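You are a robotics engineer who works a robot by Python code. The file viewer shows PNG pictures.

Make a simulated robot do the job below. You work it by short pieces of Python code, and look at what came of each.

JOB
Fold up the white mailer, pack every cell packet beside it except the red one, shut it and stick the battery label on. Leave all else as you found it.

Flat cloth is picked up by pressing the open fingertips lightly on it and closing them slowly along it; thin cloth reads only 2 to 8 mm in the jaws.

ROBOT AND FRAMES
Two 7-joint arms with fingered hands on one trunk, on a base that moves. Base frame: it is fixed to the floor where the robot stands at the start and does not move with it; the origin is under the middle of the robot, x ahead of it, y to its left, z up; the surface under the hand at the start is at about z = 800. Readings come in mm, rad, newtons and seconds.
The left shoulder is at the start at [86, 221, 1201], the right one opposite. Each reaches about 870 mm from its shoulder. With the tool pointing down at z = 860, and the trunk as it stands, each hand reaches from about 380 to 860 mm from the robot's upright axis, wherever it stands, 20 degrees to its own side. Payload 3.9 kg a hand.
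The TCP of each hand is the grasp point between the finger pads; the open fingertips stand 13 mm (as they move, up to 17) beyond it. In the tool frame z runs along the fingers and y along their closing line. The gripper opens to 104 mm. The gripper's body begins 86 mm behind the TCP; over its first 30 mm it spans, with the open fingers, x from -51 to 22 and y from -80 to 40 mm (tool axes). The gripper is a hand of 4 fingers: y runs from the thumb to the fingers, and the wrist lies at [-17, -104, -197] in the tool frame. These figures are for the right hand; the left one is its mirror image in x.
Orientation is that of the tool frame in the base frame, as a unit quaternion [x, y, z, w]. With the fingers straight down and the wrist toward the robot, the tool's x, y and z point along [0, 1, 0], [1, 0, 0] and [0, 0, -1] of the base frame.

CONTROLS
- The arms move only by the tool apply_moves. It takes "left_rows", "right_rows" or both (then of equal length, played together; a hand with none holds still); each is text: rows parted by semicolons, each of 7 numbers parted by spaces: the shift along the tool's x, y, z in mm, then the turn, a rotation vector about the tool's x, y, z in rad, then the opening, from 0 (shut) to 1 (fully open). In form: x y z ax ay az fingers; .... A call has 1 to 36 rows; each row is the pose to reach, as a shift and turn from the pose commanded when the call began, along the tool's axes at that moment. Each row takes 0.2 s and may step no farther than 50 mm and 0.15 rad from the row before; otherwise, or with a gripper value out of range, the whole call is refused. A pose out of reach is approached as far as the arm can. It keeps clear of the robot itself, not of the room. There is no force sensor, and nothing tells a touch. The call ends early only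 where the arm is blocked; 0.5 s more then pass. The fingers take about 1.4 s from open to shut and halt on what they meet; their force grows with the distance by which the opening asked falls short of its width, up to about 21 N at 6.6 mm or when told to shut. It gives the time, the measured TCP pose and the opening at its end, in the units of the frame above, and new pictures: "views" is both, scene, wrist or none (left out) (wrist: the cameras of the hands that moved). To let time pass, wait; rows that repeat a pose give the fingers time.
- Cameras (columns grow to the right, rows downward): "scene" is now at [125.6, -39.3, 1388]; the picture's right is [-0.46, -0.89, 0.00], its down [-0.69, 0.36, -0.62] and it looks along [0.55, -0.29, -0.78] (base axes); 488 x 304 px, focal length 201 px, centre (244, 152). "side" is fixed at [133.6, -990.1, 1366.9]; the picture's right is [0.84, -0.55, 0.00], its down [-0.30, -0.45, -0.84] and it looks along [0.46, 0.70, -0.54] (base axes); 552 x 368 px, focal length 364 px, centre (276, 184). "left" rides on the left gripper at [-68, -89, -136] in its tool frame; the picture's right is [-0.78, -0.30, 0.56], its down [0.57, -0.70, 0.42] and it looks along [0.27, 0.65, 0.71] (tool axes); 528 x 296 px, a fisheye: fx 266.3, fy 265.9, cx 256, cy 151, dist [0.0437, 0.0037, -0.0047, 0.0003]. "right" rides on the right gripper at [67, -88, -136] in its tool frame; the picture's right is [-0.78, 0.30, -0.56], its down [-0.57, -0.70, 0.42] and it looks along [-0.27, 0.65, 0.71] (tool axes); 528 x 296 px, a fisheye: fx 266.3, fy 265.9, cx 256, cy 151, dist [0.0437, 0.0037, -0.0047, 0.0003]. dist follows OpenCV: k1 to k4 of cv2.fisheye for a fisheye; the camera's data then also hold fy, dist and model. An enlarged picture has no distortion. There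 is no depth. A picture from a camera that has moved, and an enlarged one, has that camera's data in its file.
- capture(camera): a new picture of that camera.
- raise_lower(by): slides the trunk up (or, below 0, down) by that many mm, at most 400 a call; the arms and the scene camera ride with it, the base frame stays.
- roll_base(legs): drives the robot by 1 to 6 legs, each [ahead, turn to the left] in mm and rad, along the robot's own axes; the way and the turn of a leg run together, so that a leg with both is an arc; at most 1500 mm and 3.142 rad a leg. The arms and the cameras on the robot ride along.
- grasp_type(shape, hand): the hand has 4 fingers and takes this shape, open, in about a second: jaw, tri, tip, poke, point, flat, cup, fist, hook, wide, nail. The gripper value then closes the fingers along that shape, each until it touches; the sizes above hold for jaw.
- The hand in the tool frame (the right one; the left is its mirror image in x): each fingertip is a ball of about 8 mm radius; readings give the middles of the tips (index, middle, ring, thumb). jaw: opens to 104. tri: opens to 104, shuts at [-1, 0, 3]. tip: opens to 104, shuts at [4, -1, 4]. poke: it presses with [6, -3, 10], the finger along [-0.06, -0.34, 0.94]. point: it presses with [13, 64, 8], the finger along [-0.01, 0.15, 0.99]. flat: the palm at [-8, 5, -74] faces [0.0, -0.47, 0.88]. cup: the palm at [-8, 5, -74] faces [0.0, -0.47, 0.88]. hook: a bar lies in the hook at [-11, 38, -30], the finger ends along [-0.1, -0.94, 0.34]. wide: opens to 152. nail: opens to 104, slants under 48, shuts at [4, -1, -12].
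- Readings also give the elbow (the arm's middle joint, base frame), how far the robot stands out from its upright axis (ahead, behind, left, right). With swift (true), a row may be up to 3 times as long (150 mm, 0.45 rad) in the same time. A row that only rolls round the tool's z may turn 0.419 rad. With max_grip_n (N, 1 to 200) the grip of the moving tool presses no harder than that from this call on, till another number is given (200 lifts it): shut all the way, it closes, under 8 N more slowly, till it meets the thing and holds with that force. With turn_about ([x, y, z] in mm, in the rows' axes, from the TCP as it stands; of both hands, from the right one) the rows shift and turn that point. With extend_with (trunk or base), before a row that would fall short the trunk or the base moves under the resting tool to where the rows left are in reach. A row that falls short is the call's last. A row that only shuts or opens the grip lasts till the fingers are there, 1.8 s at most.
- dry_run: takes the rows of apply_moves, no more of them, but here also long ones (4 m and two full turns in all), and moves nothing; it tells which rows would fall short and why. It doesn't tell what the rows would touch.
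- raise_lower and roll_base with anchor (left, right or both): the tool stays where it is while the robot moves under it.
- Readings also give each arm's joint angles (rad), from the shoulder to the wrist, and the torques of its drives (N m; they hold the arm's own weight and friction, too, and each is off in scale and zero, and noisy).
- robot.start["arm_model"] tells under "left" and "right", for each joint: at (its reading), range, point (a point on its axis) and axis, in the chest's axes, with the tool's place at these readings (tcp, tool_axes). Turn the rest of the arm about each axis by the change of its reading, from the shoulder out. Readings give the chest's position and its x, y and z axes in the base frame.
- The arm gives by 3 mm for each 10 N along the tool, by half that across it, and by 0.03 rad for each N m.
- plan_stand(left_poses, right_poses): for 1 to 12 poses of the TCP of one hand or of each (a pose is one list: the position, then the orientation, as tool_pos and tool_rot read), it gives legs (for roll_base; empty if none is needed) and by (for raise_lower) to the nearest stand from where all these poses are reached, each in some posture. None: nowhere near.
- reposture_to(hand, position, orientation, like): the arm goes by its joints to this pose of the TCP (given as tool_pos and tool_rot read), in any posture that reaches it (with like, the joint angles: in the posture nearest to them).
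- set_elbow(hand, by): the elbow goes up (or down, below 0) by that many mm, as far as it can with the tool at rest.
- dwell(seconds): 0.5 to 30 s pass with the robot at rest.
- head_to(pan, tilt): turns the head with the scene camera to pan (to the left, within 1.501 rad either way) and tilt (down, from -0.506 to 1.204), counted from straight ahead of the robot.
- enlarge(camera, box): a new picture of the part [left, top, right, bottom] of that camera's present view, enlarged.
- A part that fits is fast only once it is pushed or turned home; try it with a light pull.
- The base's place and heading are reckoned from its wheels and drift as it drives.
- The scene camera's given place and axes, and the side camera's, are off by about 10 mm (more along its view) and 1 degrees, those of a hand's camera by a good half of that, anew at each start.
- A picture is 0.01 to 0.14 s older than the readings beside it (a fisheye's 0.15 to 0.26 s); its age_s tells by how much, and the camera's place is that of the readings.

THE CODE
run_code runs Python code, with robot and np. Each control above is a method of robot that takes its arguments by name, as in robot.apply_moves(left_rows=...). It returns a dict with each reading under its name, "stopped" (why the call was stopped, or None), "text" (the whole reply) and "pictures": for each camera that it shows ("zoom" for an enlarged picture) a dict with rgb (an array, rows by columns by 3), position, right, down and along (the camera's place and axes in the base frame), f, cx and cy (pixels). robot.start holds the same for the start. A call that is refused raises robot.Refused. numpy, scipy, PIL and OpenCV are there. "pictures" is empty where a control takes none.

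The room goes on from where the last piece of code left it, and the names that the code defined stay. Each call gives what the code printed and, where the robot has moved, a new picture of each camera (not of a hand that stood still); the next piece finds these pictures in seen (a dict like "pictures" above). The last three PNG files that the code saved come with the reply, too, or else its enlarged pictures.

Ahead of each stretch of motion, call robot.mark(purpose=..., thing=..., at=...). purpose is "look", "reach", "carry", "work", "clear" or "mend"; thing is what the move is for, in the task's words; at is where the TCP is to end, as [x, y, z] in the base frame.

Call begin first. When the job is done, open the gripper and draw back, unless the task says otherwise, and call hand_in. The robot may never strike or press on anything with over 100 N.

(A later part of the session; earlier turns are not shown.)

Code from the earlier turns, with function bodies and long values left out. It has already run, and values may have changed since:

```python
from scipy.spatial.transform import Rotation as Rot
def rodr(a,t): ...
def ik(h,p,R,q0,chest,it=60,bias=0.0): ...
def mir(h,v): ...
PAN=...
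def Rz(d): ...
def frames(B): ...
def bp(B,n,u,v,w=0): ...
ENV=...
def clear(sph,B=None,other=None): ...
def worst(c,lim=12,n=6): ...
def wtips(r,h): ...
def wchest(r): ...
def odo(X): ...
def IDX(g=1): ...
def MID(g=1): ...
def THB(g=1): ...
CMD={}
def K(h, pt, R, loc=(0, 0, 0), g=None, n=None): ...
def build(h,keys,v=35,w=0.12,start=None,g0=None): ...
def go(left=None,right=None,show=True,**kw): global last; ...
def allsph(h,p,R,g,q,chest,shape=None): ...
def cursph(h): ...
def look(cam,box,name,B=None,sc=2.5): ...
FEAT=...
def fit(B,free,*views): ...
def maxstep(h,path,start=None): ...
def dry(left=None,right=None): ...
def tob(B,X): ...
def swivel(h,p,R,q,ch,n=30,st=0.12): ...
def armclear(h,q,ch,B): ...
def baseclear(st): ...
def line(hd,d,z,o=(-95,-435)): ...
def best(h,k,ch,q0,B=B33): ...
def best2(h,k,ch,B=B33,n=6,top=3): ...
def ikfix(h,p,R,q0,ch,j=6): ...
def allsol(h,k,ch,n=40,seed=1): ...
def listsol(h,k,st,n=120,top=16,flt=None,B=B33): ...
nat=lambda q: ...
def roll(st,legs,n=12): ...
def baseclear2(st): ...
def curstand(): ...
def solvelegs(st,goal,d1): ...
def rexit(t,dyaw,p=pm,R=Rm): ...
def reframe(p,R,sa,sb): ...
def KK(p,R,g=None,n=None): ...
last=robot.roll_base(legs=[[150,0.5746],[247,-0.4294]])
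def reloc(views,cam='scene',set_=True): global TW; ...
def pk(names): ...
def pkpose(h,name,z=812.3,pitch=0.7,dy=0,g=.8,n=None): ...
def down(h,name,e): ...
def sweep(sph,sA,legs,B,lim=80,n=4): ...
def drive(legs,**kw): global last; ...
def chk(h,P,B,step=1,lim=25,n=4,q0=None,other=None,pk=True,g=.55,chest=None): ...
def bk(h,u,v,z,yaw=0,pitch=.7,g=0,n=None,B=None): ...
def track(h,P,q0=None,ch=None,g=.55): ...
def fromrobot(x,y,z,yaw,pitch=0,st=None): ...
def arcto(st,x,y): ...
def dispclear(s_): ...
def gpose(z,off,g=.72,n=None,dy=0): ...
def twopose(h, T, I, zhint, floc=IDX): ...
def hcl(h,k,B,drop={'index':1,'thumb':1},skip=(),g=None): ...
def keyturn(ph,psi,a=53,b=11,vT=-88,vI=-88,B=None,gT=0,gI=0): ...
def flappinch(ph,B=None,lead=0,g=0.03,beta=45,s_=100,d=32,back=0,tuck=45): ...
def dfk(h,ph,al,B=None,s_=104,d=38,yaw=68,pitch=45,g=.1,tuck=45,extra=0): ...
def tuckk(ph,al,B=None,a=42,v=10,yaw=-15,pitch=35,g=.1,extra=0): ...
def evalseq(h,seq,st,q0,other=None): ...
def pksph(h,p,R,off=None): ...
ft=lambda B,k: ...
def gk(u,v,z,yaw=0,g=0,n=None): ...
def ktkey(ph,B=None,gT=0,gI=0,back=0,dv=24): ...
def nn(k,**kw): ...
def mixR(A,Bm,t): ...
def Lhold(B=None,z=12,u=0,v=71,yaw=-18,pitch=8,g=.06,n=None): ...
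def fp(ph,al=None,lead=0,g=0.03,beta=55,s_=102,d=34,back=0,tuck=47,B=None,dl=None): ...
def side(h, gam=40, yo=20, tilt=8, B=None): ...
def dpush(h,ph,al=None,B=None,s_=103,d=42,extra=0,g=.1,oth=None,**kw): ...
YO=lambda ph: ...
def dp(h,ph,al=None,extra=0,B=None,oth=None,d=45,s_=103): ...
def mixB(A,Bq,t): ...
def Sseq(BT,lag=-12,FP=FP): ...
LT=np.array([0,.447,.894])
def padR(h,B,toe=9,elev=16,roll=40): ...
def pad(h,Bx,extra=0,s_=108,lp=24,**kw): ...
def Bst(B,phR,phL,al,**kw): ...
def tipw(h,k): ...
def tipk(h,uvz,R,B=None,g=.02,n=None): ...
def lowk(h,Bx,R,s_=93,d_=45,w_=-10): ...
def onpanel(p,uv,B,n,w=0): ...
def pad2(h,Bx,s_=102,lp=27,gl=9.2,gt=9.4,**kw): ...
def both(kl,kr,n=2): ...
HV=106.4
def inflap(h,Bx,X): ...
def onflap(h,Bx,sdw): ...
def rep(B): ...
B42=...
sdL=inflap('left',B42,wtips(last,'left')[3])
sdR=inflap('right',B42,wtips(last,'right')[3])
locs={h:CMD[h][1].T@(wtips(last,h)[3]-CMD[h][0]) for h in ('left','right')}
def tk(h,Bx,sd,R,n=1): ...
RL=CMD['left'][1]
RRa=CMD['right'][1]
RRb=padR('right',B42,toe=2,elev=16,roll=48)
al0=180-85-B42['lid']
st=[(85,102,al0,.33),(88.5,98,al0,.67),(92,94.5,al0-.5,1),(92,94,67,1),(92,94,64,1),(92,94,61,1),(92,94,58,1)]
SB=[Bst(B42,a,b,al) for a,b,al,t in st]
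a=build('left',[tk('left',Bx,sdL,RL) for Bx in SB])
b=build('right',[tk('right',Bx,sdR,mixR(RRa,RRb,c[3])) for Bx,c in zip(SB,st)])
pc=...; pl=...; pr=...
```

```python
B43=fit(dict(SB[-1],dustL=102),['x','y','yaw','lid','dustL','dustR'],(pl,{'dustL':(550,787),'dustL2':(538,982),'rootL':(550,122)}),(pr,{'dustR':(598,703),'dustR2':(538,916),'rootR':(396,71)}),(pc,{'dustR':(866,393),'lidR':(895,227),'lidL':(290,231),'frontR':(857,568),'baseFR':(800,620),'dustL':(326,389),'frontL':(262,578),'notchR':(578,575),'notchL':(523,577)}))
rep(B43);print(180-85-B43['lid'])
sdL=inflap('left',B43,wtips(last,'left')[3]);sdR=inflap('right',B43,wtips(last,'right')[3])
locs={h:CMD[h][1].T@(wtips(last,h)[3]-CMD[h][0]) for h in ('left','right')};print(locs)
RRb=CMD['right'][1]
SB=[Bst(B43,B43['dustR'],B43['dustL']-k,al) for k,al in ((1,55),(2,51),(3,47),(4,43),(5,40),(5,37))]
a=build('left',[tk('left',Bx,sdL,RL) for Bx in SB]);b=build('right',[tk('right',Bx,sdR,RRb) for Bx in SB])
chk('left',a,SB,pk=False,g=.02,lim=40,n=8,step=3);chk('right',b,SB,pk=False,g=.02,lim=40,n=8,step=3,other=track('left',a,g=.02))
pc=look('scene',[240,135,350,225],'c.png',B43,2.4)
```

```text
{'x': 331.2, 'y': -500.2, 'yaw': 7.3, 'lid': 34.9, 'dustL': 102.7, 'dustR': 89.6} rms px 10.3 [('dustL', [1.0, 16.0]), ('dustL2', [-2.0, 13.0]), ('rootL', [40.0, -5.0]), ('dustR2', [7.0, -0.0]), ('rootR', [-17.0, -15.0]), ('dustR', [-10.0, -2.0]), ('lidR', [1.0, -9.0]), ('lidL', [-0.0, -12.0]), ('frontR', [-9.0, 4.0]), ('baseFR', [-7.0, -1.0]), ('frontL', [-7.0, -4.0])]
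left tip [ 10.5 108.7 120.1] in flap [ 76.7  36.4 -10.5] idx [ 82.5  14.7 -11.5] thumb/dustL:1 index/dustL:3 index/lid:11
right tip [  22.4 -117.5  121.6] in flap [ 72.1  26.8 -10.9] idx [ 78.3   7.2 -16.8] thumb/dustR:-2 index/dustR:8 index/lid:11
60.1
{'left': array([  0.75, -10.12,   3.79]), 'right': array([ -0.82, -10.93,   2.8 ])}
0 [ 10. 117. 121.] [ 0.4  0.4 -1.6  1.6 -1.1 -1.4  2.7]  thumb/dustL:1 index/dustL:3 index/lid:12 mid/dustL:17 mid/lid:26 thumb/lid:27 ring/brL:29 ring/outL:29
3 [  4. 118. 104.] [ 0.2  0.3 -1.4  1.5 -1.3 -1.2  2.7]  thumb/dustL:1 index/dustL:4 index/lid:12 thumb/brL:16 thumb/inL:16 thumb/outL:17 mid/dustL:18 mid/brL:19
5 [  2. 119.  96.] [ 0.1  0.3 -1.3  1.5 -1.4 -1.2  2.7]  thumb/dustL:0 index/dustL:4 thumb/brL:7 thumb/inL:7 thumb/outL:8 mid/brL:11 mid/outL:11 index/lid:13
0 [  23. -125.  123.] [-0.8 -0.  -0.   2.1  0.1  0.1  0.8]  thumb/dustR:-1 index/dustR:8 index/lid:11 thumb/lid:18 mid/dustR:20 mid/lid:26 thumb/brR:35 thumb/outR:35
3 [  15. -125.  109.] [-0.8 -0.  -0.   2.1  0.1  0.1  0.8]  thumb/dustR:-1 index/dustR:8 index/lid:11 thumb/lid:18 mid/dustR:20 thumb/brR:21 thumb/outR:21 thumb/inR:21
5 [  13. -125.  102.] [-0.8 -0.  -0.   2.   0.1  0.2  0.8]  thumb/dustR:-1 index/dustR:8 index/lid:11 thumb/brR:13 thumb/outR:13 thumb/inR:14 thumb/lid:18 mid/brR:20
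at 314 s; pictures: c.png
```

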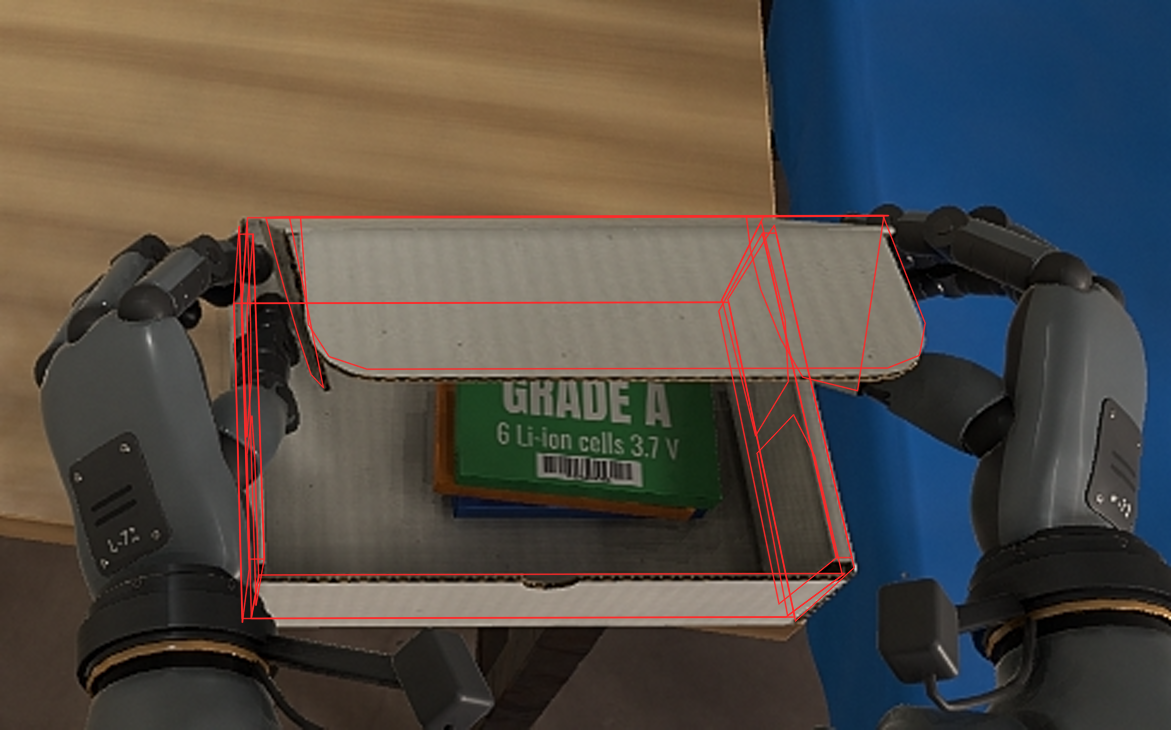

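```python
B43=dict(B43,lid=35.5)
sdL=inflap('left',B43,wtips(last,'left')[3]);sdR=inflap('right',B43,wtips(last,'right')[3])
vv=Rz(B43['yaw'])@[0,1.,0]
st=((.5,56.5,1.5),(1,53,3),(1.5,49.5,5),(2,46,7),(2.5,43,8.5),(3,41,9.5))
SB=[Bst(B43,B43['dustR'],B43['dustL']-k,al) for k,al,e in st]
a=build('left',[tk('left',Bx,sdL,RL) for Bx in SB]);b=build('right',[tk('right',Bx,sdR,rodr(vv,-np.radians(c[2]))@RRb) for Bx,c in zip(SB,st)])
print((b[-1][1]@LT).round(2),(RRb@LT).round(2),maxstep('left',a),maxstep('right',b))
chk('right',b,SB,pk=False,g=.02,lim=40,n=10,step=5,other=track('left',a,g=.02))
if dry(left=a,right=b):
    robot.mark(purpose='work',thing='lid of the white mailer',at=odo(b[-1][0]))
    go(left=a,right=b)
    pc=look('scene',[240,135,350,225],'c.png',SB[-1],2.4)
    pl=look('left',[180,100,376,296],'l.png',SB[-1],2.0)
    pr=look('right',[160,100,356,296],'r.png',SB[-1],2.0)
```

```text
[ 0.98  0.18 -0.11] [ 0.95  0.17 -0.28] (5.2, 0.0) (4.7, 0.035)
0 [  25. -125.  126.] [-0.8 -0.  -0.   2.1  0.1  0.1  0.8]  thumb/dustR:-1 index/dustR:8 index/lid:10 thumb/lid:18 mid/dustR:20 mid/lid:25 ring/dustR:35 thumb/brR:37 thumb/outR:37 thumb/inR:37
5 [  13. -125.  108.] [-0.8  0.  -0.1  1.9  0.2  0.4  0.7]  thumb/dustR:-1 index/dustR:8 index/lid:10 thumb/lid:17 thumb/brR:18 thumb/outR:18 thumb/inR:19 mid/dustR:20 thumb/earFR:26 mid/lid:26
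dry: every row is in reach
left tcp [ 319.5 -383.7  903.4] err [ 0.3 -0.7  1.1] rot err [-0.3 -0.1 -0.1] w 3.2 q [ 0.51  0.36 -1.74  1.57 -0.96 -1.53  2.81] el [54.6, -62.2, 1059.5] 
   tips [[329.6, -384.3, 911.6], [324.4, -372.5, 896.3], [318.0, -357.9, 885.9], [316.5, -391.3, 896.8]] loc [[-8.6, 9.0, 3.9], [11.3, 7.3, 4.3], [29.8, 9.1, 0.3], [0.4, -9.9, 3.5]] tau [7.21, -4.7, 4.05, 7.47, -1.01, -0.17, 0.15]
right tcp [ 358.9 -620.4  906.9] err [-1.5  2.  -1.2] rot err [-0.3  0.1 -0.1] w 1.7 q [-0.82  0.01 -0.06  1.95  0.18  0.41  0.7 ] el [-165.1, -624.5, 1084.6] 
   tips [[367.3, -618.1, 916.1], [368.1, -631.1, 902.2], [365.8, -646.1, 889.9], [355.4, -613.9, 899.0]] loc [[8.0, 9.0, 3.9], [-11.1, 9.1, 4.0], [-30.2, 9.2, 0.1], [-1.2, -10.2, 3.5]] tau [-2.84, 2.17, 0.58, 8.96, -0.87, 0.98, 0.08]
chest z 1304.3 clock 316.0 stopped None
at 316 s; pictures: scene, right, left, side, c.png, l.png, r.png
```

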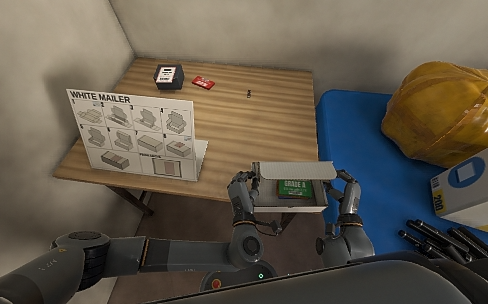

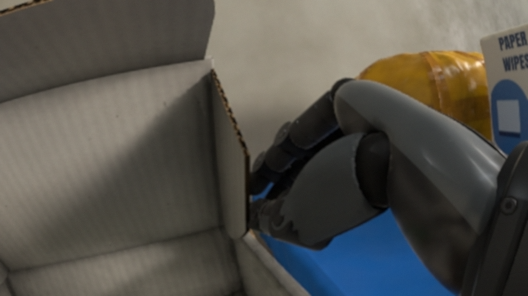

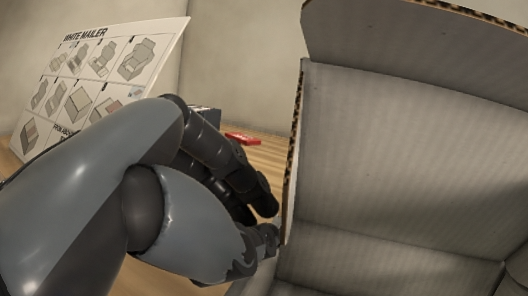

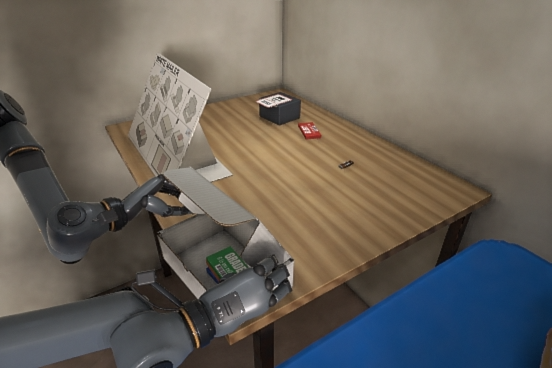

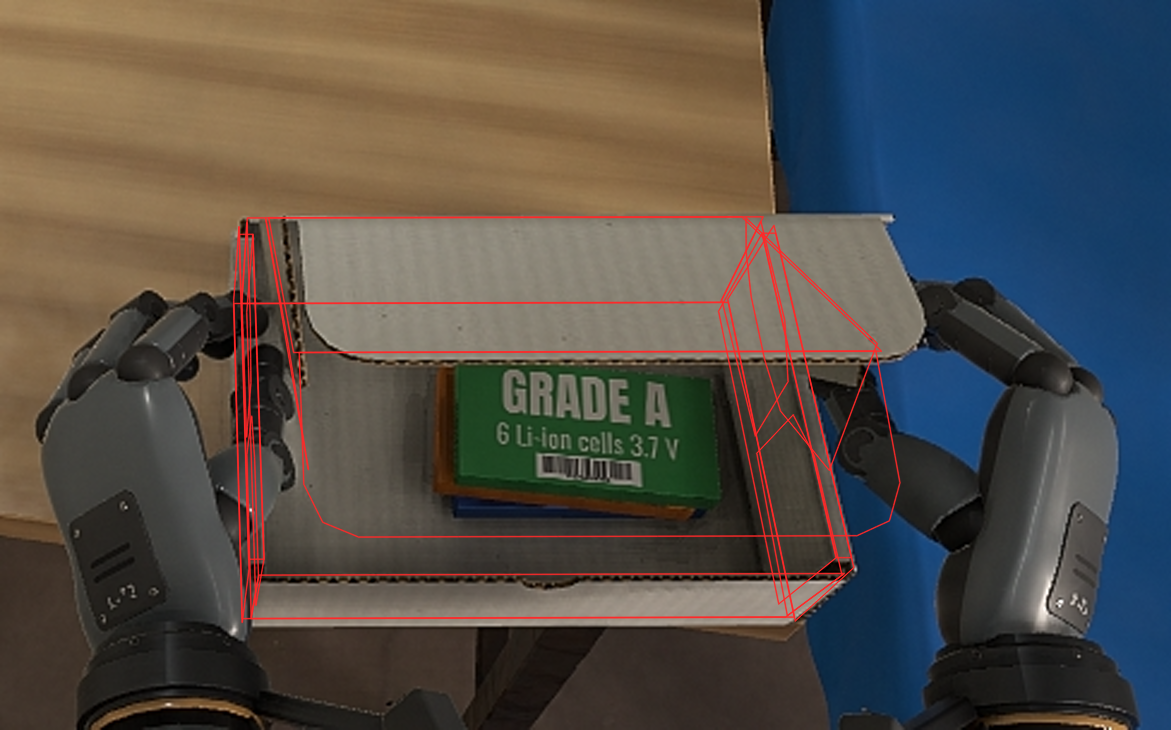

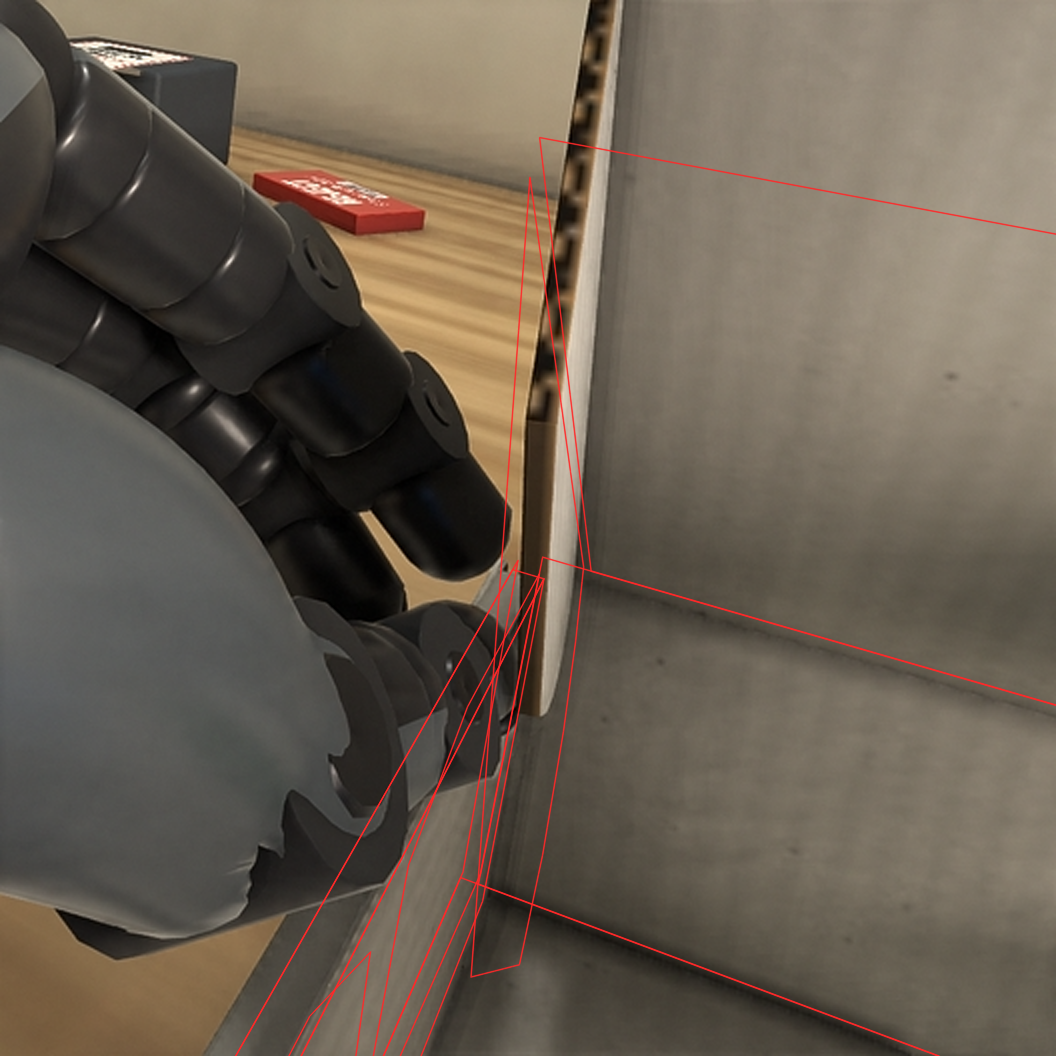

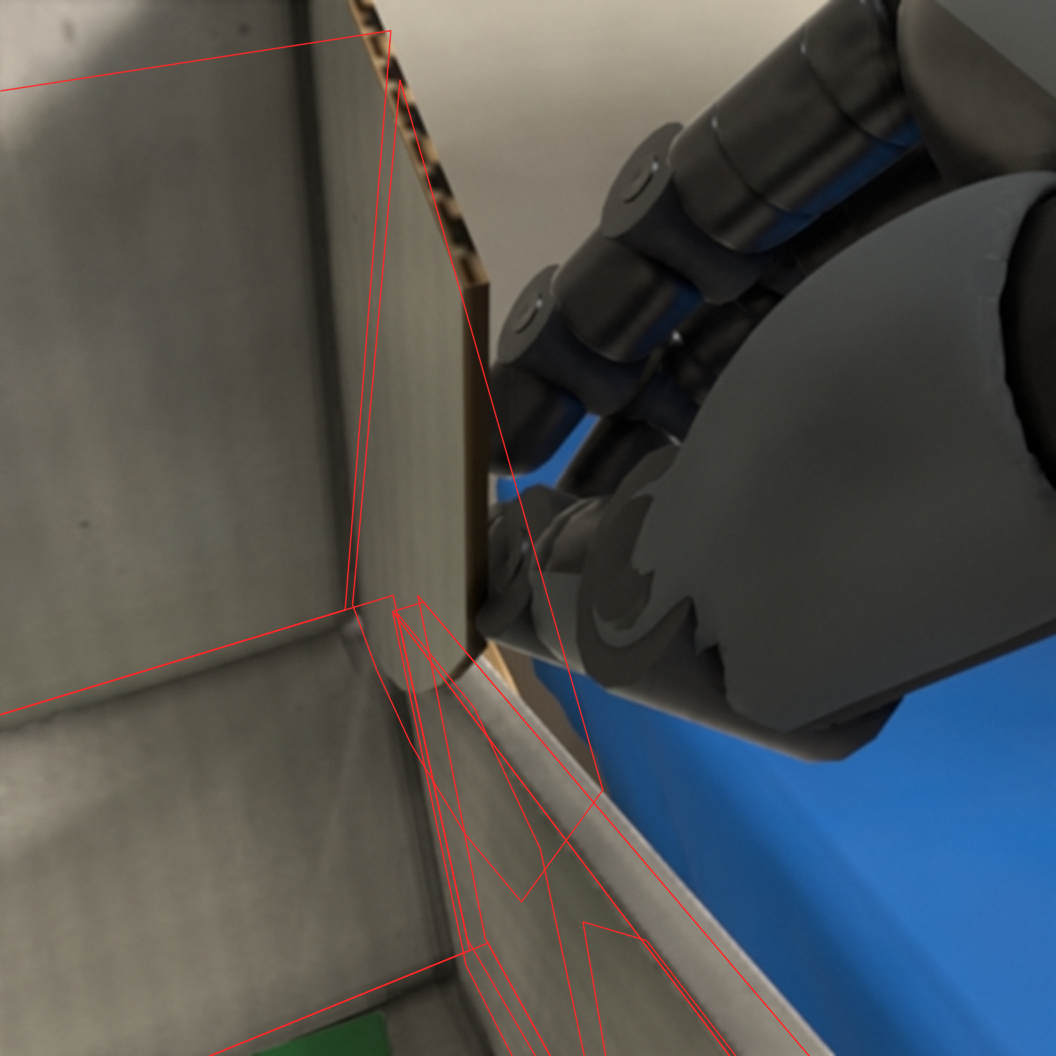

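```python
B44=fit(dict(B43,dustL=96),['x','y','yaw','lid','dustL','dustR'],(pl,{'dustL':(537,420),'dustL2':(532,714)}),(pr,{'dustR':(477,286),'dustR2':(477,648)}),(pc,{'dustR':(862,384),'lidR':(894,217),'lidL':(288,217),'frontR':(857,568),'baseFR':(800,620),'dustL':(303,385),'frontL':(258,578),'notchR':(578,575),'notchL':(523,577)}))
rep(B44);print(180-85-B44['lid'])
pl=look('left',[240,190,320,270],'l.png',None,2.0)
pr=look('right',[200,190,280,270],'r.png',None,2.0)
ps=look('side',[150,150,310,310],'s.png',B44,2.0)
```

```text
{'x': 329.7, 'y': -500.5, 'yaw': 7.2, 'lid': 32.4, 'dustL': 94.2, 'dustR': 88.1} rms px 5.6 [('dustL2', [-10.0, 5.0]), ('dustR', [-8.0, 1.0]), ('lidR', [3.0, -14.0]), ('lidL', [2.0, -13.0]), ('frontR', [-8.0, 8.0]), ('baseFR', [-7.0, 3.0])]
left tip [  0.6 110.   96.8] in flap [58.9 60.2 -8. ] idx [ 65.6  40.7 -11.9] thumb/dustL:-2 index/dustL:3
right tip [  11.3 -115.7   99. ] in flap [55.9 50.4 -7.7] idx [ 65.9  32.7 -13.9] thumb/dustR:-4 index/dustR:5
62.6
at 316 s; pictures: l.png, r.png, s.png
```

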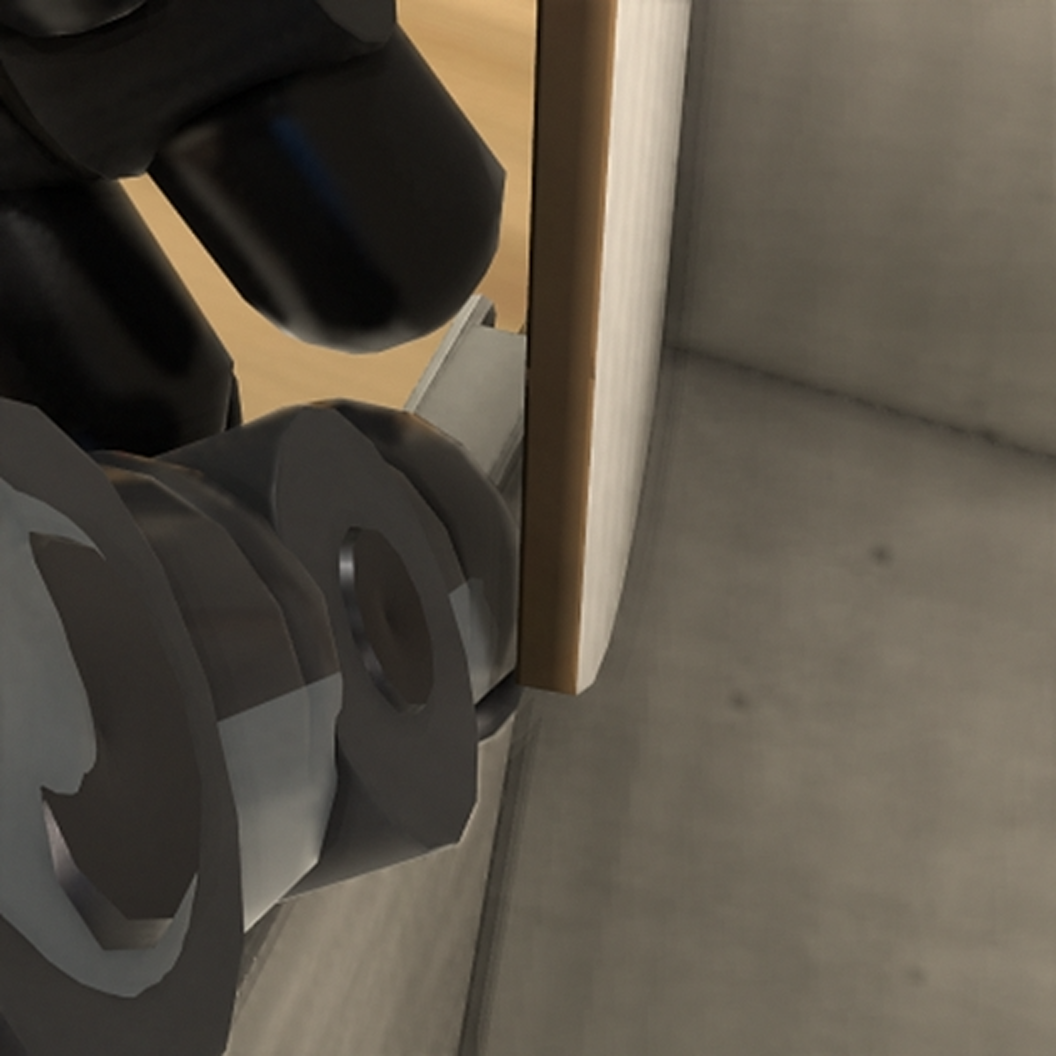

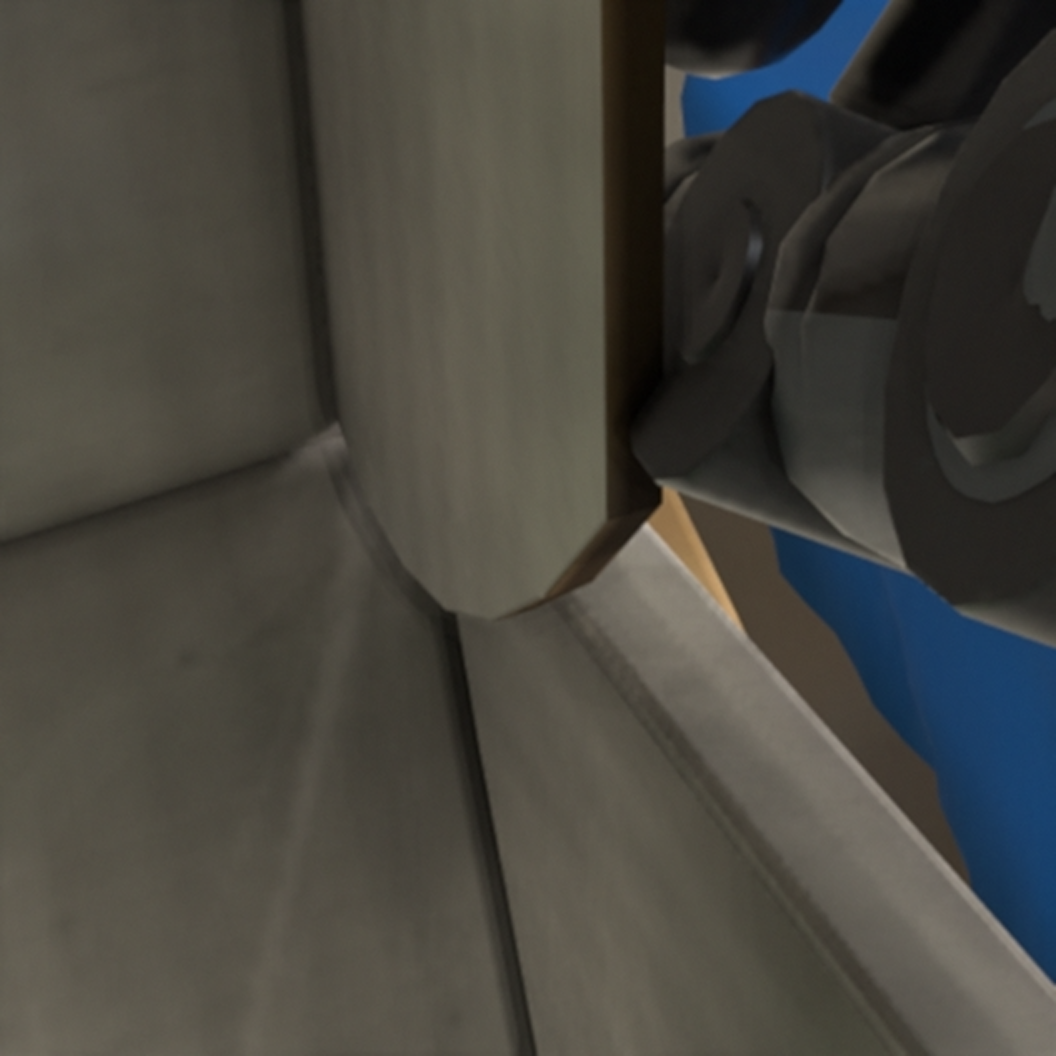

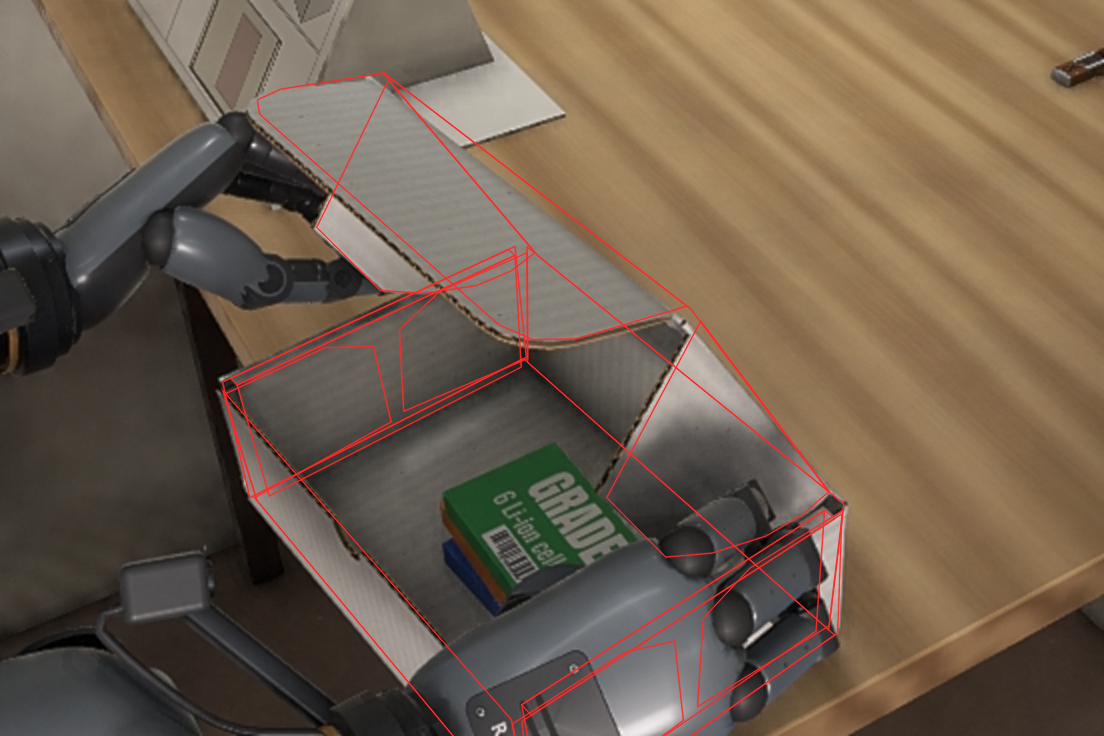

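```python
print(ENV)
B44=dict(B44,lid=33.2,dustL=94,dustR=89)
B45=Bst(B44,91,93,65)
def hookk(h,Bx,sdT,sI,vI=95,psi=30,gap=0):
    sg=1 if h=='left' else -1
    T=onflap(h,Bx,sdT);I=bp(Bx,'lid',146.5+sI,sg*vI,-9.4-gap)
    return twopose(h,T,I,Rz(Bx['yaw'])@[np.cos(np.radians(psi)),-sg*np.sin(np.radians(psi)),0])
for h,sdT in (('left',(63,55,-9)),('right',(60,47,-9))):
  for sI in (115,130):
    for psi in (15,30,45,60):
        k=hookk(h,B45,sdT,sI,psi=psi);q,e=ik(h,k['p'],k['R'],last[h+'_joint angles'],wchest(last),it=40,bias=.05)
        sp=allsph(h,k['p'],k['R'],k['g'],q,wchest(last));sp['index']=tuple(a[:-1] for a in sp['index']);sp['thumb']=tuple(a[:-1] for a in sp['thumb'])
        print(h,sI,psi,'g %.2f rot %.2f'%(k['g'],Rot.from_matrix(k['R']@CMD[h][1].T).magnitude()),q.round(1),'e %.0f'%e,worst(clear(sp,B45),25,7))
```

```text
{'table': ([267, -634, 772], [1060, 400, 800]), 'leg': ([295, -612, 0], [355, -550, 775]), 'blue': ([-600, -2300, 620], [950, -699, 761]), 'wipes': ([290, -1400, 740], [500, -1055, 1130]), 'wall': ([1065, -2000, 0], [1300, 600, 2000]), 'wallL': ([-2000, 405, 0], [1300, 600, 2000]), 'disp': ([795, 25, 800], [915, 165, 876]), 'bag': ([540, -1400, 740], [950, -985, 1080]), 'pens': ([-250, -1400, 740], [300, -895, 810]), 'cam': ([110, -1015, 1340], [160, -965, 1395])}
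left 115 15 g 0.66 rot 0.90 [ 0.7  0.4 -1.8  1.5 -1.2 -1.5  2.2] e 0 index/lid:-10 index/tuck:-8 index/dustL:-3 thumb/dustL:0 mid/dustL:3 mid/lid:4 mid/tuck:8
left 115 30 g 0.66 rot 0.87 [ 0.8  0.5 -1.9  1.6 -1.3 -1.3  2.5] e 0 index/lid:-9 index/dustL:-9 index/tuck:-3 thumb/dustL:2 mid/dustL:8 mid/lid:9 mid/tuck:18
left 115 45 g 0.66 rot 0.94 [ 0.9  0.6 -1.9  1.5 -1.5 -1.1  2.9] e 0 index/dustL:-4 index/lid:-3 thumb/dustL:4 index/tuck:5 mid/dustL:10 mid/lid:10 thumb/brL:25
left 115 60 g 0.66 rot 1.07 [ 1.   0.8 -2.   1.6 -1.5 -1.1  3. ] e 143 index/dustL:-0 index/lid:0 thumb/dustL:5 mid/lid:11 mid/dustL:11 index/tuck:12 thumb/brL:24
left 130 15 g 0.76 rot 0.94 [ 0.7  0.4 -1.8  1.5 -1.3 -1.5  2.2] e 0 index/tuck:-11 index/lid:-10 index/dustL:-2 thumb/dustL:0 mid/dustL:3 mid/lid:4 mid/tuck:7
left 130 30 g 0.76 rot 0.93 [ 0.8  0.5 -1.9  1.5 -1.4 -1.4  2.5] e 0 index/lid:-8 index/tuck:-8 index/dustL:-5 thumb/dustL:2 mid/dustL:8 mid/lid:9 mid/tuck:13
left 130 45 g 0.76 rot 1.00 [ 0.9  0.6 -1.9  1.5 -1.6 -1.2  2.9] e 0 index/lid:-6 index/dustL:-6 index/tuck:-3 thumb/dustL:4 mid/dustL:11 mid/lid:12 mid/tuck:18
left 130 60 g 0.76 rot 1.12 [ 1.1  0.8 -2.   1.5 -1.7 -1.2  3. ] e 178 index/dustL:-3 index/lid:-2 index/tuck:1 thumb/dustL:5 mid/lid:13 mid/dustL:13 mid/tuck:23
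right 115 15 g 0.62 rot 0.91 [-0.7  0.1 -0.   1.8 -0.1  0.7  0.3] e 0 index/lid:-9 index/tuck:-5 index/dustR:-3 thumb/dustR:0 mid/dustR:2 mid/lid:4 mid/tuck:8
right 115 30 g 0.62 rot 0.88 [-0.7  0.4 -0.1  1.8 -0.1  0.8  0.5] e 0 index/lid:-10 index/dustR:-9 index/tuck:-3 thumb/dustR:2 mid/dustR:8 mid/lid:9 mid/tuck:16
right 115 45 g 0.62 rot 0.94 [-0.6  0.7 -0.1  1.6 -0.   1.   0.7] e 0 index/dustR:-5 index/lid:-4 index/tuck:4 thumb/dustR:4 mid/dustR:11 mid/lid:11 mid/tuck:25
right 115 60 g 0.62 rot 1.07 [-0.4  0.8 -0.3  1.4  0.   1.2  0.9] e 0 index/dustR:-1 index/lid:-0 thumb/dustR:5 index/tuck:11 mid/lid:12 mid/dustR:12 thumb/brR:25
right 130 15 g 0.73 rot 0.93 [-0.7  0.1 -0.   1.8 -0.1  0.9  0.2] e 0 index/lid:-11 index/tuck:-8 index/dustR:-2 thumb/dustR:0 mid/dustR:3 mid/lid:4 mid/tuck:7
right 130 30 g 0.73 rot 0.92 [-0.7  0.4 -0.1  1.7 -0.1  1.   0.5] e 0 index/lid:-9 index/tuck:-8 index/dustR:-5 thumb/dustR:2 mid/dustR:7 mid/lid:8 mid/tuck:12
right 130 45 g 0.73 rot 0.99 [-0.6  0.6 -0.1  1.6 -0.   1.1  0.7] e 0 index/lid:-7 index/dustR:-6 index/tuck:-4 thumb/dustR:4 mid/dustR:11 mid/lid:12 mid/tuck:18
right 130 60 g 0.73 rot 1.11 [-0.4  0.8 -0.3  1.4 -0.   1.3  0.9] e 0 index/dustR:-3 index/lid:-3 index/tuck:1 thumb/dustR:5 mid/dustR:14 mid/lid:14 mid/tuck:22
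at 316 s; pictures: none, as the robot has not moved
```

```python
def hookR(h,B,pz=22,roll=-9,toe=2):
    # tool z ahead and down by pz, fingers above the thumb and leaning inward by -roll
    sg=1 if h=='left' else -1
    z=np.array([np.cos(np.radians(pz))*np.cos(np.radians(toe)),-sg*np.cos(np.radians(pz))*np.sin(np.radians(toe)),-np.sin(np.radians(pz))])
    up=np.array([0,0,1.])-z*z[2];up/=np.linalg.norm(up);out=np.cross(up,z)*sg
    y=up*np.cos(np.radians(roll))+out*np.sin(np.radians(roll))
    return Rz(B['yaw'])@np.c_[np.cross(y,z),y,z]
def hookp(h,Bx,g,sd=(95,48),gl=9.2,**kw):
    sg=1 if h=='left' else -1;R=hookR(h,Bx,**kw);T=onflap(h,dict(Bx,dustL=90,dustR=90),(*sd,-9.4))
    return K(h,T,R,THB(g),g=g,n=1)
def show(h,k,Bx,q0=None,lim=25,n=7,other=None):
    q,e=ik(h,k['p'],k['R'],last[h+'_joint angles'] if q0 is None else q0,wchest(last),it=50,bias=.05)
    sp=allsph(h,k['p'],k['R'],k['g'],q,wchest(last));print(h,'g %.2f'%k['g'],q.round(1),'ERR %.0f'%e if e>2 else '','idx',tob(Bx,k['p']+k['R']@mir(h,IDX(k['g']))).round(),worst(clear(sp,Bx,other),lim,n));return q,sp
B50=dict(B44,x=402,y=-488,yaw=14)
for h in ('left','right'):
  for al,g,sd,pz in ((76,.85,(95,48),22),(76,.85,(95,48),30),(76,.75,(98,50),26),(62,.7,(95,48),26),(62,.6,(95,48),26),(47,.5,(95,48),20),(32,.42,(98,46),15),(32,.42,(98,46),26)):
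    Bx=Bst(B50,90,90,al);print(al,pz,end=' ');show(h,hookp(h,Bx,g,sd,pz=pz),Bx)
```

```text
76 22 left g 0.85 [ 0.8  0.3 -1.7  1.5 -1.1 -1.6  1.9]  idx [ 51.  87. 246.] thumb/dustL:-2 index/tuck:4 mid/tuck:15 palm/tuck:16 index/lid:21 mid/lid:24
76 30 left g 0.85 [ 0.8  0.3 -1.7  1.6 -0.9 -1.5  1.9]  idx [ 63.  87. 239.] thumb/dustL:-2 index/tuck:7 palm/tuck:7 mid/tuck:17 index/lid:20 mid/lid:24
76 26 left g 0.75 [ 0.8  0.3 -1.7  1.5 -1.  -1.5  1.9]  idx [ 50.  89. 236.] thumb/dustL:-1 index/tuck:3 index/lid:11 mid/tuck:14 palm/tuck:15 mid/lid:15 mid/dustL:21
62 26 left g 0.70 [ 0.7  0.3 -1.7  1.5 -1.1 -1.6  1.9]  idx [ 33.  90. 210.] thumb/dustL:-2 palm/tuck:0 index/tuck:7 index/lid:9 mid/lid:14 mid/tuck:14 mid/dustL:17
62 26 left g 0.60 [ 0.7  0.3 -1.7  1.5 -1.1 -1.6  1.9]  idx [ 29.  92. 201.] thumb/dustL:-1 palm/tuck:-1 index/lid:1 index/tuck:1 mid/lid:6 mid/tuck:7 mid/dustL:8
47 20 left g 0.50 [ 0.7  0.2 -1.8  1.3 -1.2 -1.6  2. ]  idx [  5.  95. 170.] index/tuck:-3 index/lid:-3 palm/tuck:-3 thumb/dustL:-1 mid/lid:4 mid/dustL:5 mid/tuck:5
32 15 left g 0.42 [ 0.6  0.1 -1.8  1.1 -1.3 -1.7  2.1]  idx [-10.  97. 140.] thumb/brL:-2 thumb/outL:-2 thumb/dustL:-1 thumb/inL:-1 index/lid:-0 index/tuck:0 thumb/front:1
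32 26 left g 0.42 [ 0.6  0.2 -1.8  1.3 -1.1 -1.6  2. ]  idx [  0.  97. 136.] thumb/dustL:-1 index/lid:1 thumb/brL:2 thumb/outL:2 thumb/inL:3 index/dustL:5 index/tuck:6
76 22 right g 0.85 [-0.5  0.2 -0.   1.9 -0.2  0.5  0.3]  idx [ 51. -87. 246.] thumb/dustR:-2 index/tuck:4 mid/tuck:15 palm/tuck:16 index/lid:21 mid/lid:24
76 30 right g 0.85 [-0.5  0.3 -0.   2.  -0.2  0.3  0.3]  idx [ 63. -87. 239.] thumb/dustR:-2 index/tuck:7 palm/tuck:7 mid/tuck:17 index/lid:20 mid/lid:24
76 26 right g 0.75 [-0.6  0.2 -0.   2.  -0.2  0.4  0.3]  idx [ 50. -89. 236.] thumb/dustR:-1 index/tuck:3 index/lid:11 mid/tuck:14 palm/tuck:15 mid/lid:15 mid/dustR:21
62 26 right g 0.70 [-0.6  0.2 -0.   1.9 -0.2  0.5  0.3]  idx [ 33. -90. 210.] thumb/dustR:-2 palm/tuck:0 index/tuck:7 index/lid:9 mid/lid:14 mid/tuck:14 mid/dustR:17
62 26 right g 0.60 [-0.6  0.2 -0.   1.9 -0.2  0.5  0.3]  idx [ 29. -92. 201.] thumb/dustR:-1 palm/tuck:-1 index/tuck:1 index/lid:1 mid/lid:6 mid/tuck:7 mid/dustR:8
47 20 right g 0.50 [-0.6  0.2 -0.   1.7 -0.2  0.7  0.2]  idx [  5. -95. 170.] index/tuck:-3 index/lid:-3 palm/tuck:-3 thumb/dustR:-1 mid/lid:4 mid/dustR:5 mid/tuck:5
32 15 right g 0.42 [-0.5  0.1 -0.   1.6 -0.1  0.9  0.1]  idx [-10. -97. 140.] thumb/brR:-2 thumb/outR:-2 thumb/dustR:-1 thumb/inR:-1 index/lid:-0 index/tuck:0 thumb/front:1
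32 26 right g 0.42 [-0.6  0.2 -0.   1.7 -0.2  0.6  0.2]  idx [  0. -97. 136.] thumb/dustR:-1 index/lid:1 thumb/brR:2 thumb/outR:2 thumb/inR:3 index/dustR:5 index/tuck:6
at 316 s; pictures: none, as the robot has not moved
```

```python
def hookI(h,Bx,g,a=12,vI=93,gap=0,**kw):
    sg=1 if h=='left' else -1;R=hookR(h,Bx,**kw)
    return K(h,bp(Bx,'tuck',294+a,sg*vI,-9.4-gap),R,IDX(g),g=g,n=1)
def ktk(h,Bx,a=45,b=22,v=0,psi=0,yaw=0,gT=0,gI=0):
    T=bp(Bx,'tuck',294+a,v+yaw*-.55,-9.4-gT);I=bp(Bx,'lid',294-b,v+yaw*.55,-9.4-gI)
    y=(I-T)/np.linalg.norm(I-T);x=Rz(Bx['yaw'])@[0,1.,0];z=np.cross(x,y);z/=np.linalg.norm(z)
    return twopose(h,T,I,z*np.cos(np.radians(psi))+x*np.sin(np.radians(psi)),floc=MID)
def backk(h,Bx,v=0,z=42,elev=35,roll=50,toe=3,gap=0):
    sg=1 if h=='left' else -1;R=padR(h,dict(Bx,yaw=Bx['yaw']-sg*90),toe=toe,elev=elev,roll=roll)
    return K(h,bp(Bx,'back',75.3+z,v,-9.4-gap),R,THB(.02),g=.02,n=1)
for yw in (14,):
  Bq=dict(B50,yaw=yw)
  for h in ('left','right'):
    print('== hook',h)
    for al,g in ((62,.72),(50,.7),(38,.62)):
        Bx=Bst(Bq,90,90,al);k=hookI(h,Bx,g,pz=14,toe=8,roll=-10);print(al,inflap(h,Bx,k['p']+k['R']@THB(g)).round(),end=' ');show(h,k,Bx)
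    print('== key',h)
    for al,ph in ((38,52),(32,80),(28,100),(15,90)):
        Bx=Bst(Bq,90,90,al,tuck=ph);print(al,ph,end=' ');show(h,ktk(h,Bx,a=45 if al>20 else 22),Bx,lim=20)
    print('== back',h)
    for el,ro in ((25,50),(40,50),(55,50),(40,80),(55,80),(40,20)):
        Bx=Bst(Bq,90,90,32,tuck=80);print(el,ro,end=' ');show(h,backk(h,Bx,elev=el,roll=ro),Bx,lim=30)
```

```text
== hook left
62 [ 97.  60. -16.] left g 0.72 [ 0.7  0.3 -1.8  1.4 -1.3 -1.6  2. ]  idx [  2.  93. 214.] index/tuck:-0 index/lid:5 thumb/dustL:5 mid/tuck:8 mid/lid:9 mid/dustL:15 index/dustL:16
50 [112.  71. -15.] left g 0.70 [ 0.7  0.3 -1.8  1.4 -1.3 -1.6  2. ]  idx [-25.  93. 195.] index/tuck:-0 index/lid:5 thumb/dustL:6 mid/tuck:7 mid/lid:8 mid/dustL:13 index/dustL:16
38 [130.  72. -13.] left g 0.62 [ 0.6  0.2 -1.9  1.3 -1.4 -1.7  2.1]  idx [-48.  93. 170.] index/tuck:-1 index/lid:5 mid/tuck:6 mid/lid:6 thumb/dustL:12 thumb/brL:12 thumb/outL:12
== key left
38 52 left g 0.50 [ 0.9  0.  -1.4  1.6  0.3 -1.6  1.5]  idx [-15. -20. 157.] index/lid:-2 thumb/tuck:-1 mid/lid:-1 ring/lid:5 index/tuck:11 mid/tuck:14 ring/tuck:17
32 80 left g 0.46 [ 0.7 -0.  -1.6  1.5 -0.3 -1.6  1.6]  idx [-23. -20. 146.] index/lid:-3 thumb/tuck:-1 mid/lid:-0 ring/lid:5 index/tuck:12 mid/tuck:14 ring/tuck:16
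28 100 left g 0.41 [ 0.7 -0.1 -1.7  1.3 -0.7 -1.5  1.7]  idx [-28. -20. 137.] index/lid:-4 thumb/tuck:-1 mid/lid:-0 ring/lid:5 index/tuck:10 mid/tuck:13 ring/tuck:15
15 90 left g 0.26 [ 0.7 -0.  -1.7  1.4 -0.5 -1.5  1.7]  idx [-41. -19. 112.] index/lid:-4 thumb/tuck:-1 mid/lid:-1 ring/lid:6 thumb/front:10 index/tuck:10 thumb/lid:14
== back left
25 50 left g 0.02 [ 1.1 -0.2 -2.5  0.2  1.3  0.9  1.6] ERR 110 idx [ 95. -15.  53.] thumb/back:-4 thumb/lid:-3 index/back:6 palm/back:11 palm/earBL:13 palm/outL:14 index/lid:14
40 50 left g 0.02 [ 1.1 -0.3 -2.5  0.2  1.   0.8  1.9] ERR 89 idx [ 95. -18.  49.] thumb/back:-5 thumb/lid:-2 index/back:6 index/lid:16 mid/back:19 ring/table:21 mid/table:29
55 50 left g 0.02 [ 1.3 -0.2 -2.5  0.4  0.6  0.6  2.2] ERR 14 idx [ 95. -19.  44.] thumb/back:-5 thumb/lid:-4 index/back:6 index/lid:18 mid/back:19 ring/table:23 mid/table:27
40 80 left g 0.02 [ 1.3 -0.1 -2.5  0.5  1.   0.6  2.2] ERR 12 idx [102. -14.  44.] thumb/back:-5 thumb/lid:-2 ring/table:10 index/back:13 mid/back:18 palm/back:22 mid/table:22
55 80 left g 0.02 [ 1.3 -0.2 -2.5  0.4  0.4  0.5  2.8] ERR 8 idx [102. -14.  41.] thumb/back:-6 thumb/lid:-4 index/back:14 ring/table:14 mid/back:18 mid/table:22 ring/back:25
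40 20 left g 0.02 [ 1.2 -0.2 -2.5  0.4  1.   0.8  1.2] ERR 27 idx [ 86. -18.  50.] thumb/back:-4 thumb/lid:-3 index/back:-3 index/lid:-0 mid/back:14 mid/lid:18 palm/dustL:25
== hook right
62 [ 97.  60. -16.] right g 0.72 [-0.6  0.2 -0.   1.7 -0.2  0.8  0.3]  idx [  2. -93. 214.] index/tuck:-0 index/lid:5 thumb/dustR:5 mid/tuck:8 mid/lid:9 mid/dustR:15 index/dustR:16
50 [112.  71. -15.] right g 0.70 [-0.6  0.2 -0.   1.7 -0.2  0.9  0.2]  idx [-25. -93. 195.] index/tuck:-0 index/lid:5 thumb/dustR:6 mid/tuck:7 mid/lid:8 mid/dustR:13 index/dustR:16
38 [130.  72. -13.] right g 0.62 [-0.6  0.2 -0.   1.6 -0.2  1.   0.2]  idx [-48. -93. 170.] index/tuck:-1 index/lid:5 mid/tuck:6 mid/lid:6 thumb/dustR:12 thumb/brR:12 thumb/outR:12
== key right
38 52 right g 0.50 [-0.3  0.7 -0.4  2.4  0.2 -1.3  0.6]  idx [-15.  20. 157.] index/lid:-2 thumb/tuck:-1 mid/lid:-1 ring/lid:5 index/tuck:11 mid/tuck:14 ring/tuck:17
32 80 right g 0.46 [-0.7  0.4 -0.4  2.3 -0.3 -0.6  0.4]  idx [-23.  20. 146.] index/lid:-3 thumb/tuck:-1 mid/lid:-0 ring/lid:5 index/tuck:12 mid/tuck:14 ring/tuck:16
28 100 right g 0.41 [-0.8  0.1 -0.3  2.2 -0.4 -0.   0.2]  idx [-28.  20. 137.] index/lid:-4 thumb/tuck:-1 mid/lid:-0 ring/lid:5 index/tuck:10 mid/tuck:13 ring/tuck:15
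15 90 right g 0.26 [-0.8  0.3 -0.4  2.2 -0.4 -0.2  0.3]  idx [-41.  19. 112.] index/lid:-4 thumb/tuck:-1 mid/lid:-1 ring/lid:6 thumb/front:10 index/tuck:10 thumb/lid:14
== back right
25 50 right g 0.02 [ 0.9  0.5 -2.5  0.2  1.   1.5  1.5] ERR 8 idx [95. 15. 53.] thumb/back:-4 thumb/lid:-3 index/back:6 palm/back:11 palm/earBR:13 palm/outR:14 index/lid:14
40 50 right g 0.02 [ 0.8  0.8 -1.5  0.7 -0.2  1.1  1.7]  idx [95. 18. 49.] thumb/back:-5 thumb/lid:-2 index/back:6 index/lid:16 mid/back:19 ring/table:21 mid/table:29
55 50 right g 0.02 [ 1.1  1.  -1.9  1.  -0.   0.8  1.7]  idx [95. 19. 44.] thumb/back:-5 thumb/lid:-4 index/back:6 index/lid:18 mid/back:19 ring/table:23 mid/table:27
40 80 right g 0.02 [ 1.   0.9 -2.   0.8  0.3  1.   2. ]  idx [102.  14.  44.] thumb/back:-5 thumb/lid:-2 ring/table:10 index/back:13 mid/back:18 palm/back:22 mid/table:22
55 80 right g 0.02 [ 0.7  1.  -1.1  1.3  1.9 -0.8 -0.1]  idx [102.  14.  41.] thumb/back:-6 thumb/lid:-4 index/back:14 ring/table:14 mid/back:18 mid/table:22 ring/back:25
40 20 right g 0.02 [ 0.7  0.8 -1.3  0.7 -0.4  1.2  1.3]  idx [86. 18. 50.] thumb/back:-4 thumb/lid:-3 index/back:-3 index/lid:-0 mid/back:14 mid/lid:18 palm/dustR:25
at 316 s; pictures: none, as the robot has not moved
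```

```python
B44=dict(B44,lid=32.8,dustL=94,dustR=89)
BT=dict(B44,x=396,y=-486,yaw=14)
sdL=inflap('left',B44,wtips(last,'left')[3]);sdR=inflap('right',B44,wtips(last,'right')[3])
locs={h:CMD[h][1].T@(wtips(last,h)[3]-CMD[h][0]) for h in ('left','right')};print(locs,sdL,sdR)
RLc,RRc=CMD['left'][1],CMD['right'][1]
st=[(65.5,0),(69,0),(72.5,.02),(76,.07),(78.5,.16),(80,.28),(80.5,.42),(80.5,.56),(80.5,.7),(80.5,.83),(80,.93),(79,1)]
SB=[Bst(mixB(B44,BT,t),89+min(i,3)*.3,94+min(i,3)*.2,al) for i,(al,t) in enumerate(st)]
a=build('left',[tk('left',Bx,sdL,Rz(Bx['yaw']-B44['yaw'])@RLc) for Bx in SB]);b=build('right',[tk('right',Bx,sdR,Rz(Bx['yaw']-B44['yaw'])@RRc) for Bx in SB])
print(maxstep('left',a),maxstep('right',b))
chk('left',a,SB,pk=False,g=.02,lim=30,n=6,step=6);chk('right',b,SB,pk=False,g=.02,lim=30,n=6,step=6)
if dry(left=a,right=b):
    robot.mark(purpose='mend',thing='white mailer, back onto the table',at=odo(b[-1][0]))
    go(left=a,right=b)
    pc=look('scene',[230,105,350,205],'c.png',SB[-1],2.4)
    pl=look('left',[150,0,446,296],'l.png',SB[-1],2.0)
    pr=look('right',[80,0,376,296],'r.png',SB[-1],2.0)
```

```text
{'left': array([-0.91, -9.75,  3.35]), 'right': array([ -0.7 , -12.9 ,   3.73])} [59.29 59.79 -7.77] [56.24 49.91 -8.45]
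(8.0, 0.017) (12.0, 0.017)
0 [  6. 118. 107.] [ 0.4  0.4 -1.6  1.6 -1.1 -1.4  2.7]  thumb/dustL:-1 index/dustL:4 mid/dustL:17 thumb/brL:19 thumb/inL:19 thumb/outL:19
6 [ 16. 117. 127.] [ 0.1  0.2 -1.2  1.5 -1.3 -1.2  2.6]  thumb/dustL:-1 index/dustL:4 mid/dustL:17
11 [ 15. 117. 125.] [ 0.1  0.1 -1.1  1.4 -1.4 -1.1  2.6]  thumb/dustL:-1 index/dustL:4 mid/dustL:17
0 [  17. -125.  112.] [-0.8  0.  -0.1  2.   0.2  0.4  0.7]  thumb/dustR:-1 index/dustR:8 mid/dustR:20 thumb/brR:22 thumb/outR:22 thumb/inR:23
6 [  27. -124.  129.] [-0.7  0.1 -0.   2.   0.3  0.3  0.7]  thumb/dustR:0 index/dustR:7 mid/dustR:19 index/lid:29
11 [  26. -124.  127.] [-0.6  0.2 -0.   1.9  0.3  0.2  0.7]  thumb/dustR:-0 index/dustR:7 mid/dustR:19 index/lid:29
dry: every row is in reach
left tcp [ 382.9 -370.3  926.4] err [ 1.  -1.7  1.7] rot err [ 0.1 -0.  -0.1] w 2.6 q [ 0.57  0.29 -1.62  1.49 -0.85 -1.53  2.76] el [77.0, -83.2, 1068.2] 
   tips [[393.1, -369.8, 934.5], [386.5, -358.6, 919.4], [378.4, -344.8, 909.1], [382.2, -378.2, 921.6]] loc [[-8.6, 9.0, 3.9], [11.3, 7.3, 4.3], [29.8, 9.1, 0.3], [-1.3, -8.4, 3.5]] tau [9.36, -5.43, 4.77, 6.97, -1.09, -0.09, 0.24]
right tcp [ 449.  -600.   928.1] err [-2.   0.1  0.9] rot err [-0.   0.1  0. ] w 2.1 q [-0.55  0.14 -0.02  1.88  0.22  0.24  0.76] el [-93.3, -656.2, 1049.0] 
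   tips [[457.1, -596.7, 937.3], [459.5, -609.5, 923.3], [459.0, -624.6, 911.0], [444.7, -593.9, 920.2]] loc [[8.0, 9.0, 3.9], [-11.1, 9.1, 4.0], [-30.2, 9.2, 0.1], [-1.2, -10.2, 3.5]] tau [0.81, 2.76, 1.03, 9.95, -0.9, 1.04, 0.07]
chest z 1304.3 clock 318.9 stopped None
at 319 s; pictures: scene, right, left, side, c.png, l.png, r.png
```

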